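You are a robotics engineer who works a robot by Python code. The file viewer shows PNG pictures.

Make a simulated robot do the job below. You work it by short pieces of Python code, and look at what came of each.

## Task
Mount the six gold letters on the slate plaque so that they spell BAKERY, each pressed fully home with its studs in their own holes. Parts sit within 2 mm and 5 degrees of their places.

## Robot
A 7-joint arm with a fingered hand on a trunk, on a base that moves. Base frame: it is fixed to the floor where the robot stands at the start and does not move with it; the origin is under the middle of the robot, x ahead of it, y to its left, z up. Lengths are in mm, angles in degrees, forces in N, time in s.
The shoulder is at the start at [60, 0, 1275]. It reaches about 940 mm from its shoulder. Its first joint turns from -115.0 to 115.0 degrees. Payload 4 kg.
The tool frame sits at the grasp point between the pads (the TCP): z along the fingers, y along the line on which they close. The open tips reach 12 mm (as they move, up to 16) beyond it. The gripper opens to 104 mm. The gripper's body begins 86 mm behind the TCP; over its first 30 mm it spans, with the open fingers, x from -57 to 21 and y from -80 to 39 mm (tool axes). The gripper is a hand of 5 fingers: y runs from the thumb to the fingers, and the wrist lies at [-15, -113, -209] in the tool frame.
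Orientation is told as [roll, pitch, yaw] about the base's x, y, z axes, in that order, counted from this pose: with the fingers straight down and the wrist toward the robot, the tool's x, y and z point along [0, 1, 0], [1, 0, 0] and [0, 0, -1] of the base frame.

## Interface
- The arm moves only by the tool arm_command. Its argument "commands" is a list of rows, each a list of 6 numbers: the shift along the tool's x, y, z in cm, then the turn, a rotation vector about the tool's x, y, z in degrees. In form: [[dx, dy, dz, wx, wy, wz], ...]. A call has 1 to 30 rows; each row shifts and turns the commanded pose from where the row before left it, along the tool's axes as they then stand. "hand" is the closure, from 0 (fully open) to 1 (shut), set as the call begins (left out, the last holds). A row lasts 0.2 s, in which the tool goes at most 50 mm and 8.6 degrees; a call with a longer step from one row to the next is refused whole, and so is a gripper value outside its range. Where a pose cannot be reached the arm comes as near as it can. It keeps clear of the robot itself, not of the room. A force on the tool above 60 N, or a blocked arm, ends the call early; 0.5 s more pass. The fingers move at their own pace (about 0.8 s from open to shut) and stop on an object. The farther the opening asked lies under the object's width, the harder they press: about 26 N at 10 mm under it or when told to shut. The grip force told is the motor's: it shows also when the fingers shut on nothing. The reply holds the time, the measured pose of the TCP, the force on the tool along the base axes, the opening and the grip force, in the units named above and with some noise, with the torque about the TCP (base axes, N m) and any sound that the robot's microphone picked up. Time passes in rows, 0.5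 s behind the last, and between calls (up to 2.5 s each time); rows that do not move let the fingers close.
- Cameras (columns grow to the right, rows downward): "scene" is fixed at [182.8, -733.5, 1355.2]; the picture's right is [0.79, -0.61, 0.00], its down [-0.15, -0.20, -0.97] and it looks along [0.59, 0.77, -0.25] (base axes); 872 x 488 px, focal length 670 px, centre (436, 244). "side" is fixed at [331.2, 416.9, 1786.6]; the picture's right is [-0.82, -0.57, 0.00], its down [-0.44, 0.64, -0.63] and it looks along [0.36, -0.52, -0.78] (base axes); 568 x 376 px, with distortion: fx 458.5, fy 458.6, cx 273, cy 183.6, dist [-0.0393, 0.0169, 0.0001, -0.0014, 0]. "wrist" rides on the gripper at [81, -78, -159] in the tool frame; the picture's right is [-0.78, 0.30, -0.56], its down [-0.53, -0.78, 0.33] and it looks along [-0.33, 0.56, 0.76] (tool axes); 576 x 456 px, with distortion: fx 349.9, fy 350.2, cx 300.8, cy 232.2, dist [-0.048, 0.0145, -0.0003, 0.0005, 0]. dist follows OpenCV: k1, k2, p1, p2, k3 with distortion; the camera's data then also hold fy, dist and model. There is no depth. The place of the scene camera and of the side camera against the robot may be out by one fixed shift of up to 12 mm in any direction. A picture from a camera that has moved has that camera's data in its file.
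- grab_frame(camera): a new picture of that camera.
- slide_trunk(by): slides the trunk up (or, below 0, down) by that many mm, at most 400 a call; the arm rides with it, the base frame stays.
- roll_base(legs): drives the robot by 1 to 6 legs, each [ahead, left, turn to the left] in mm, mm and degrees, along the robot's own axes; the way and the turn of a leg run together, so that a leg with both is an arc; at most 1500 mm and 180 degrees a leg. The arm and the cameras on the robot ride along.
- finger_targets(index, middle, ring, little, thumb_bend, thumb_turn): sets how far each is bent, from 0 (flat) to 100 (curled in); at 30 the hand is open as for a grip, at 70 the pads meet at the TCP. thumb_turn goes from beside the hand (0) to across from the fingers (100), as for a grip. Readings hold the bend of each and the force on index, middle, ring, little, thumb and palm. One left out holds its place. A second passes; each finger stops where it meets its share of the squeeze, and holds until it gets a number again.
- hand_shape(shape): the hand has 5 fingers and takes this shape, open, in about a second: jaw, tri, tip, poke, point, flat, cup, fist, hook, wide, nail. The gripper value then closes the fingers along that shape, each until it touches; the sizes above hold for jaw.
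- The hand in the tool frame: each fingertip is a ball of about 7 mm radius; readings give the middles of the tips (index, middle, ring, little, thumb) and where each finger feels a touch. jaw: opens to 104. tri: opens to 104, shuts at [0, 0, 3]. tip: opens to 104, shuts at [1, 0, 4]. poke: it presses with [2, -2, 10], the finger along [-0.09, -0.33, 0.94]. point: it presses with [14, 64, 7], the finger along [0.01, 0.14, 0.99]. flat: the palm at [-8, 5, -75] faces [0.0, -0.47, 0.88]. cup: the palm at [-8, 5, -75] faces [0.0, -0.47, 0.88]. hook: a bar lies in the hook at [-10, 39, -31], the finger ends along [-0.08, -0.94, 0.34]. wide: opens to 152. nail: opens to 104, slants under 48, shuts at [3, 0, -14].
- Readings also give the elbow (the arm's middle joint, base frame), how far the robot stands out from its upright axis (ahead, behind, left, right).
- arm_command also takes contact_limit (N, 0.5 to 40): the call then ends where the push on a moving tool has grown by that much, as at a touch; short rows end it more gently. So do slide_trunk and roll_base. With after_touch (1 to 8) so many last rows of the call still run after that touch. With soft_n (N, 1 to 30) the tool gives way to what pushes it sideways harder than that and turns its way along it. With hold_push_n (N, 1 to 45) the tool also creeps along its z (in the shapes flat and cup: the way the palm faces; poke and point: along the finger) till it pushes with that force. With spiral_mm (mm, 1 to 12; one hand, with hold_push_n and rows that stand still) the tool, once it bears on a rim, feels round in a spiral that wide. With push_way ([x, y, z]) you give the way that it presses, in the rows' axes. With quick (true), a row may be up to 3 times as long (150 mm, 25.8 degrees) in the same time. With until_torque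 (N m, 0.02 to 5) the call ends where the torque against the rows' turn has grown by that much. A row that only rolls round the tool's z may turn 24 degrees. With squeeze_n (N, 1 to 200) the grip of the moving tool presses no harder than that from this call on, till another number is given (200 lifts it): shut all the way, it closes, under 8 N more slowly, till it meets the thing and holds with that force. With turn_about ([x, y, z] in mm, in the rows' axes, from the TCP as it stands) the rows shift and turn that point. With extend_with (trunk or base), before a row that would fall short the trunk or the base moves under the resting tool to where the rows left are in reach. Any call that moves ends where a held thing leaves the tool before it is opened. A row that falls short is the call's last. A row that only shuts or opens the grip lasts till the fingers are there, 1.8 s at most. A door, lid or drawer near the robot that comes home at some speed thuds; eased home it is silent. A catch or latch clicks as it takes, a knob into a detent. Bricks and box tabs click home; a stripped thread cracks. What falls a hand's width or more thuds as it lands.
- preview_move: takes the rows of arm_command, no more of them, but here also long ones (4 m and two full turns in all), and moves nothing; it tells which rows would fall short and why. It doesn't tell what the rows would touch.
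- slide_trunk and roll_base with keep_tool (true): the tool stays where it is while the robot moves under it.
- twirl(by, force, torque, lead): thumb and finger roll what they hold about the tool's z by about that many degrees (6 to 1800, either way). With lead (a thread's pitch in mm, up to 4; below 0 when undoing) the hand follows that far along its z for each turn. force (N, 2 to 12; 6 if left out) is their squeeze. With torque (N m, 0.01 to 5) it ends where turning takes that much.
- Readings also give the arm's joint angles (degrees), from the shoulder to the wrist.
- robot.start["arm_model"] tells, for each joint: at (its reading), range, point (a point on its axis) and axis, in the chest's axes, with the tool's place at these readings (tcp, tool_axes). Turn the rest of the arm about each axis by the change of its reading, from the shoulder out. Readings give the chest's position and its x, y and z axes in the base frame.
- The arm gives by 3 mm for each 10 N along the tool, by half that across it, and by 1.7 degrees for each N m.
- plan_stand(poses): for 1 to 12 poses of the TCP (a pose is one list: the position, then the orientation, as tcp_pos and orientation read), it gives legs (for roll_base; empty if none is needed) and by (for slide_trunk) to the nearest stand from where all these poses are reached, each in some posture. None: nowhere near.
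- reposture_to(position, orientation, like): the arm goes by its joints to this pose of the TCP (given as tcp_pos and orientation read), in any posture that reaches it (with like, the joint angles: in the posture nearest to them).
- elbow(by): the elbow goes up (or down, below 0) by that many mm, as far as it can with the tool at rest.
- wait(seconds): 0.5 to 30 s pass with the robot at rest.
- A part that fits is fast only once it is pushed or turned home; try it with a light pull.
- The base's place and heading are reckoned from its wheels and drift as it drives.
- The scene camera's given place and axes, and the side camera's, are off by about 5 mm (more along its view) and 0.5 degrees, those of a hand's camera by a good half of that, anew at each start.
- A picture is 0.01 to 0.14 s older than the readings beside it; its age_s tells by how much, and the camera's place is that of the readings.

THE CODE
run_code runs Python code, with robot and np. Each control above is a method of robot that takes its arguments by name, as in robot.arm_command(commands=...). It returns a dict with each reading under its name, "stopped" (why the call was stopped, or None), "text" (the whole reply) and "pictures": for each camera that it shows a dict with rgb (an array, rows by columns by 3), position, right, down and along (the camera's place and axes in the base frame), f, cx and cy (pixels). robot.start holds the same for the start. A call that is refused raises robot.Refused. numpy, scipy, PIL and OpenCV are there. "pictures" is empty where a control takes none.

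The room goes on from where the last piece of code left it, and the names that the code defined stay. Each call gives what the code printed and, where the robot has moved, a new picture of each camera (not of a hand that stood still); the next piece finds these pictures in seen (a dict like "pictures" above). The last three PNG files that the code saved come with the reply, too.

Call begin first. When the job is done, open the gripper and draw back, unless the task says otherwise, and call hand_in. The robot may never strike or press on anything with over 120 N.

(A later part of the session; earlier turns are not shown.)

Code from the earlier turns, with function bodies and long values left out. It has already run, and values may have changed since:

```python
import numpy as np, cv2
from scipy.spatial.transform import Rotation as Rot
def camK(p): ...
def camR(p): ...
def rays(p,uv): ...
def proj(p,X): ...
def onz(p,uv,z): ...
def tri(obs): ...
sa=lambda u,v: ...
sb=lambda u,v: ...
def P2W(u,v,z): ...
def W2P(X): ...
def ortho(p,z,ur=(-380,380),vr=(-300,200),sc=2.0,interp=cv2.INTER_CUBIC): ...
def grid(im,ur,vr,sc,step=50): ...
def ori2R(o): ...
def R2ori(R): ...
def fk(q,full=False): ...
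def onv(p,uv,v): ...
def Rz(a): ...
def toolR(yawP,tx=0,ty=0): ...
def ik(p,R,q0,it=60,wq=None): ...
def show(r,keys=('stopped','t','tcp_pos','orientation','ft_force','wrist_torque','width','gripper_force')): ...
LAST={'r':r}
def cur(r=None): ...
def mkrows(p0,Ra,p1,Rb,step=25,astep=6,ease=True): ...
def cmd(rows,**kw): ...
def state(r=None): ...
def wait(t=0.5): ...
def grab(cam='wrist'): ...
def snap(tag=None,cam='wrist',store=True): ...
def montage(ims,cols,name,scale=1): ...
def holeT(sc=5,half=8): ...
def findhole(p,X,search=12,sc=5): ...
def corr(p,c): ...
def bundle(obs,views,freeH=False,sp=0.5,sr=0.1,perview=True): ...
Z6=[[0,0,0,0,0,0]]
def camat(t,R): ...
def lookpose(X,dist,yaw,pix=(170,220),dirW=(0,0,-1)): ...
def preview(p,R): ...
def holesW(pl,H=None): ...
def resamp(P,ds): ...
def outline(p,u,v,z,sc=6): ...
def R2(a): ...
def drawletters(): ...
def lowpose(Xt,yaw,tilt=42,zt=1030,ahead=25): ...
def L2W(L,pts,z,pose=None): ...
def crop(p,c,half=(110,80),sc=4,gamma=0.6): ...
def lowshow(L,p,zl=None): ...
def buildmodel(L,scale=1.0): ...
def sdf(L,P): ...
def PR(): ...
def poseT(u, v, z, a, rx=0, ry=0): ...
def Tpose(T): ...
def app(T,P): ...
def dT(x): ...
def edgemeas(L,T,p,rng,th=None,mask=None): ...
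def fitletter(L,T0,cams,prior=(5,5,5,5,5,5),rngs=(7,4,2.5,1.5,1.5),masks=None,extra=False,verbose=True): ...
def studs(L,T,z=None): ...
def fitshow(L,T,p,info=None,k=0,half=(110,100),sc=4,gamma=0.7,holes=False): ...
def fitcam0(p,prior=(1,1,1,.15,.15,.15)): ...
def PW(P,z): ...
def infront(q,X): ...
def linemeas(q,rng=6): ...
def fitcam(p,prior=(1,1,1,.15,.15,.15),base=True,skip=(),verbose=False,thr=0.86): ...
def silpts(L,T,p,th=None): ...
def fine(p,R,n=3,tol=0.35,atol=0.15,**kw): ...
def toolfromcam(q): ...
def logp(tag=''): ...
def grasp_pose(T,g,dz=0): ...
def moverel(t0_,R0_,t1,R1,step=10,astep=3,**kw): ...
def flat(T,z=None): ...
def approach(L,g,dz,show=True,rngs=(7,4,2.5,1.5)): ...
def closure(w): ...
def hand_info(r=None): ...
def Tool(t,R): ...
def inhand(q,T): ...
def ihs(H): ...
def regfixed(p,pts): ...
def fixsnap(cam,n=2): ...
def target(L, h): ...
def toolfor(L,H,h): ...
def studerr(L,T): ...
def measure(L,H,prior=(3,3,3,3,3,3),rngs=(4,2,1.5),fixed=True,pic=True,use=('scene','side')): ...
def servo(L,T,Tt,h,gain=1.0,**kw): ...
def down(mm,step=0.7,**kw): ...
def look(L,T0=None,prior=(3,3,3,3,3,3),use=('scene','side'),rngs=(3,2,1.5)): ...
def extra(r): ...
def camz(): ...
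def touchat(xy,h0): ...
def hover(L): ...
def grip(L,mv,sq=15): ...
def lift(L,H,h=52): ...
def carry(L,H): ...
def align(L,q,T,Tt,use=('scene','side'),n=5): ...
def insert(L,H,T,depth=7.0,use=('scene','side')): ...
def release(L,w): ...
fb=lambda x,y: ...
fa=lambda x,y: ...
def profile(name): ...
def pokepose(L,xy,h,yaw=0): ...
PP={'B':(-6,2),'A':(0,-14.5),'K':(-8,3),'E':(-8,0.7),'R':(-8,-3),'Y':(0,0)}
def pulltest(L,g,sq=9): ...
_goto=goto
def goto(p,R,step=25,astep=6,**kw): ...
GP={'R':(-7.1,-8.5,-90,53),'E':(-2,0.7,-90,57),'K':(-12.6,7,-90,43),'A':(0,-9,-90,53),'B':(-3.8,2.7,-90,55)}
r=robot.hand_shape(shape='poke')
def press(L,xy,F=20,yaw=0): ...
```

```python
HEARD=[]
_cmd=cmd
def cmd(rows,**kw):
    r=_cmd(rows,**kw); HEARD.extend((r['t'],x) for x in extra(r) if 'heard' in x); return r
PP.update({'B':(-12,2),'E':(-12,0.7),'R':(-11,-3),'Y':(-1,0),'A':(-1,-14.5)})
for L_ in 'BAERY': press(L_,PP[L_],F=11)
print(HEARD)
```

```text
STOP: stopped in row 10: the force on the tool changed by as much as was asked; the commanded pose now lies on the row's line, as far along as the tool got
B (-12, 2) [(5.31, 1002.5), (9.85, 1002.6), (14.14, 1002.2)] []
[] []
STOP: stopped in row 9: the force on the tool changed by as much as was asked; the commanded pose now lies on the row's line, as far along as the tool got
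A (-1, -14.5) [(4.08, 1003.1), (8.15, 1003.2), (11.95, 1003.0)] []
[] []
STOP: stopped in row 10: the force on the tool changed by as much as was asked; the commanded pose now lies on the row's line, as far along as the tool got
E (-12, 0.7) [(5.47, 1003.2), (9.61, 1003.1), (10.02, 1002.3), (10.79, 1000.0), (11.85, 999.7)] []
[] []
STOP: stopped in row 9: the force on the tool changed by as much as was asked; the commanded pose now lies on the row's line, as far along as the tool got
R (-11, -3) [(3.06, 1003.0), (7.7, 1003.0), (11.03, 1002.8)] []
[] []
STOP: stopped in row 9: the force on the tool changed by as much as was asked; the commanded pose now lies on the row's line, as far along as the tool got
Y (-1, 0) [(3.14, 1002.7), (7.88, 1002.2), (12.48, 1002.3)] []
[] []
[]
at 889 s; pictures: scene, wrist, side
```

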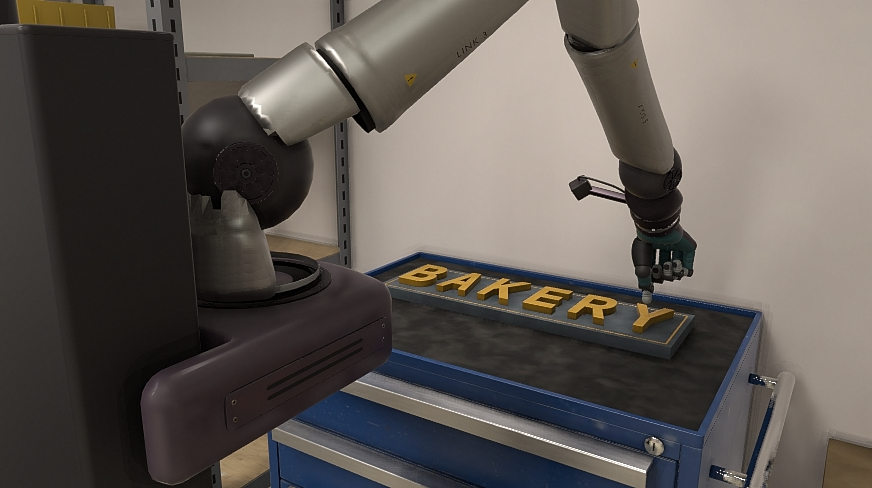

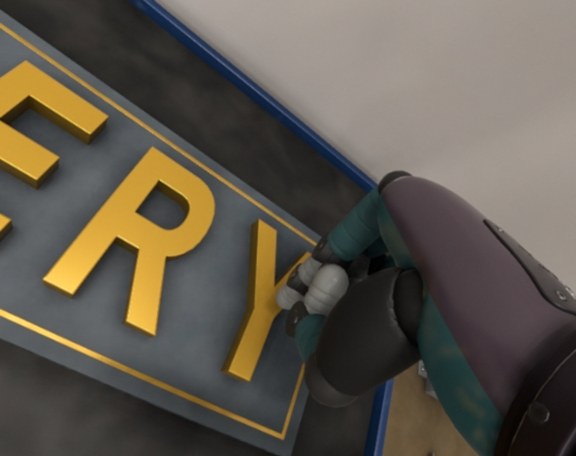

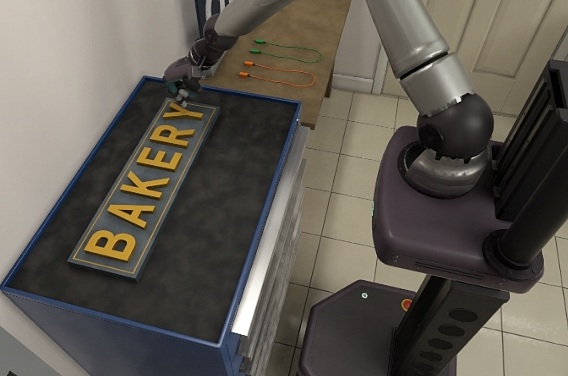

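```python
goto(cur()[0]+[0,0,70],cur()[1])
goto(P2W(250,-230,1200),toolR(0))
r=robot.hand_shape(shape='jaw'); LAST['r']=r; cmd(Z6*3,hand=0); wait(); state(); print(HEARD)
```

```text
t 895.9 uvz [ 248.75 -229.79 1199.9 ] ori [0.0, 0.1, 20.2] F [-0.8, -0.5, -0.2] T [-0.01, 0.01, 0.01] w 97.3 gf 0.0 q [99.2, 23.0, 62.1, 113.3, 10.0, 27.9, -52.0]
[]
at 896 s; pictures: scene, wrist, side
```

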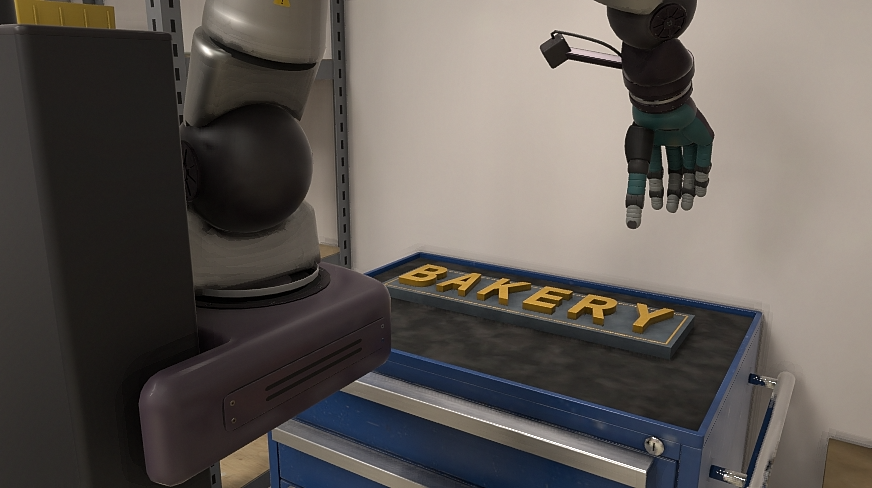

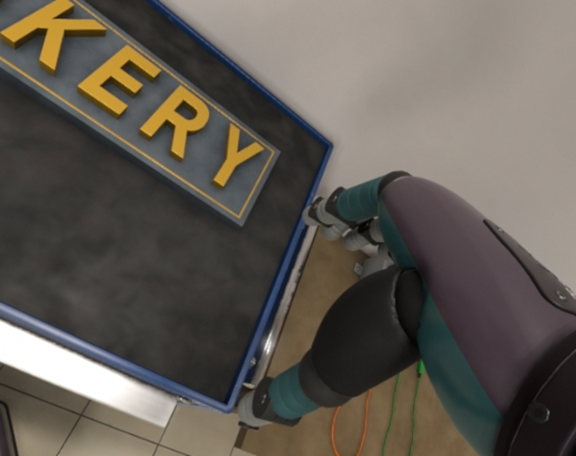

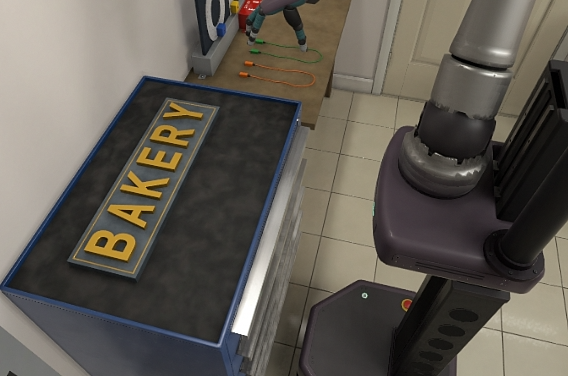

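Request:
hand_in()

```text
Handed in.
```

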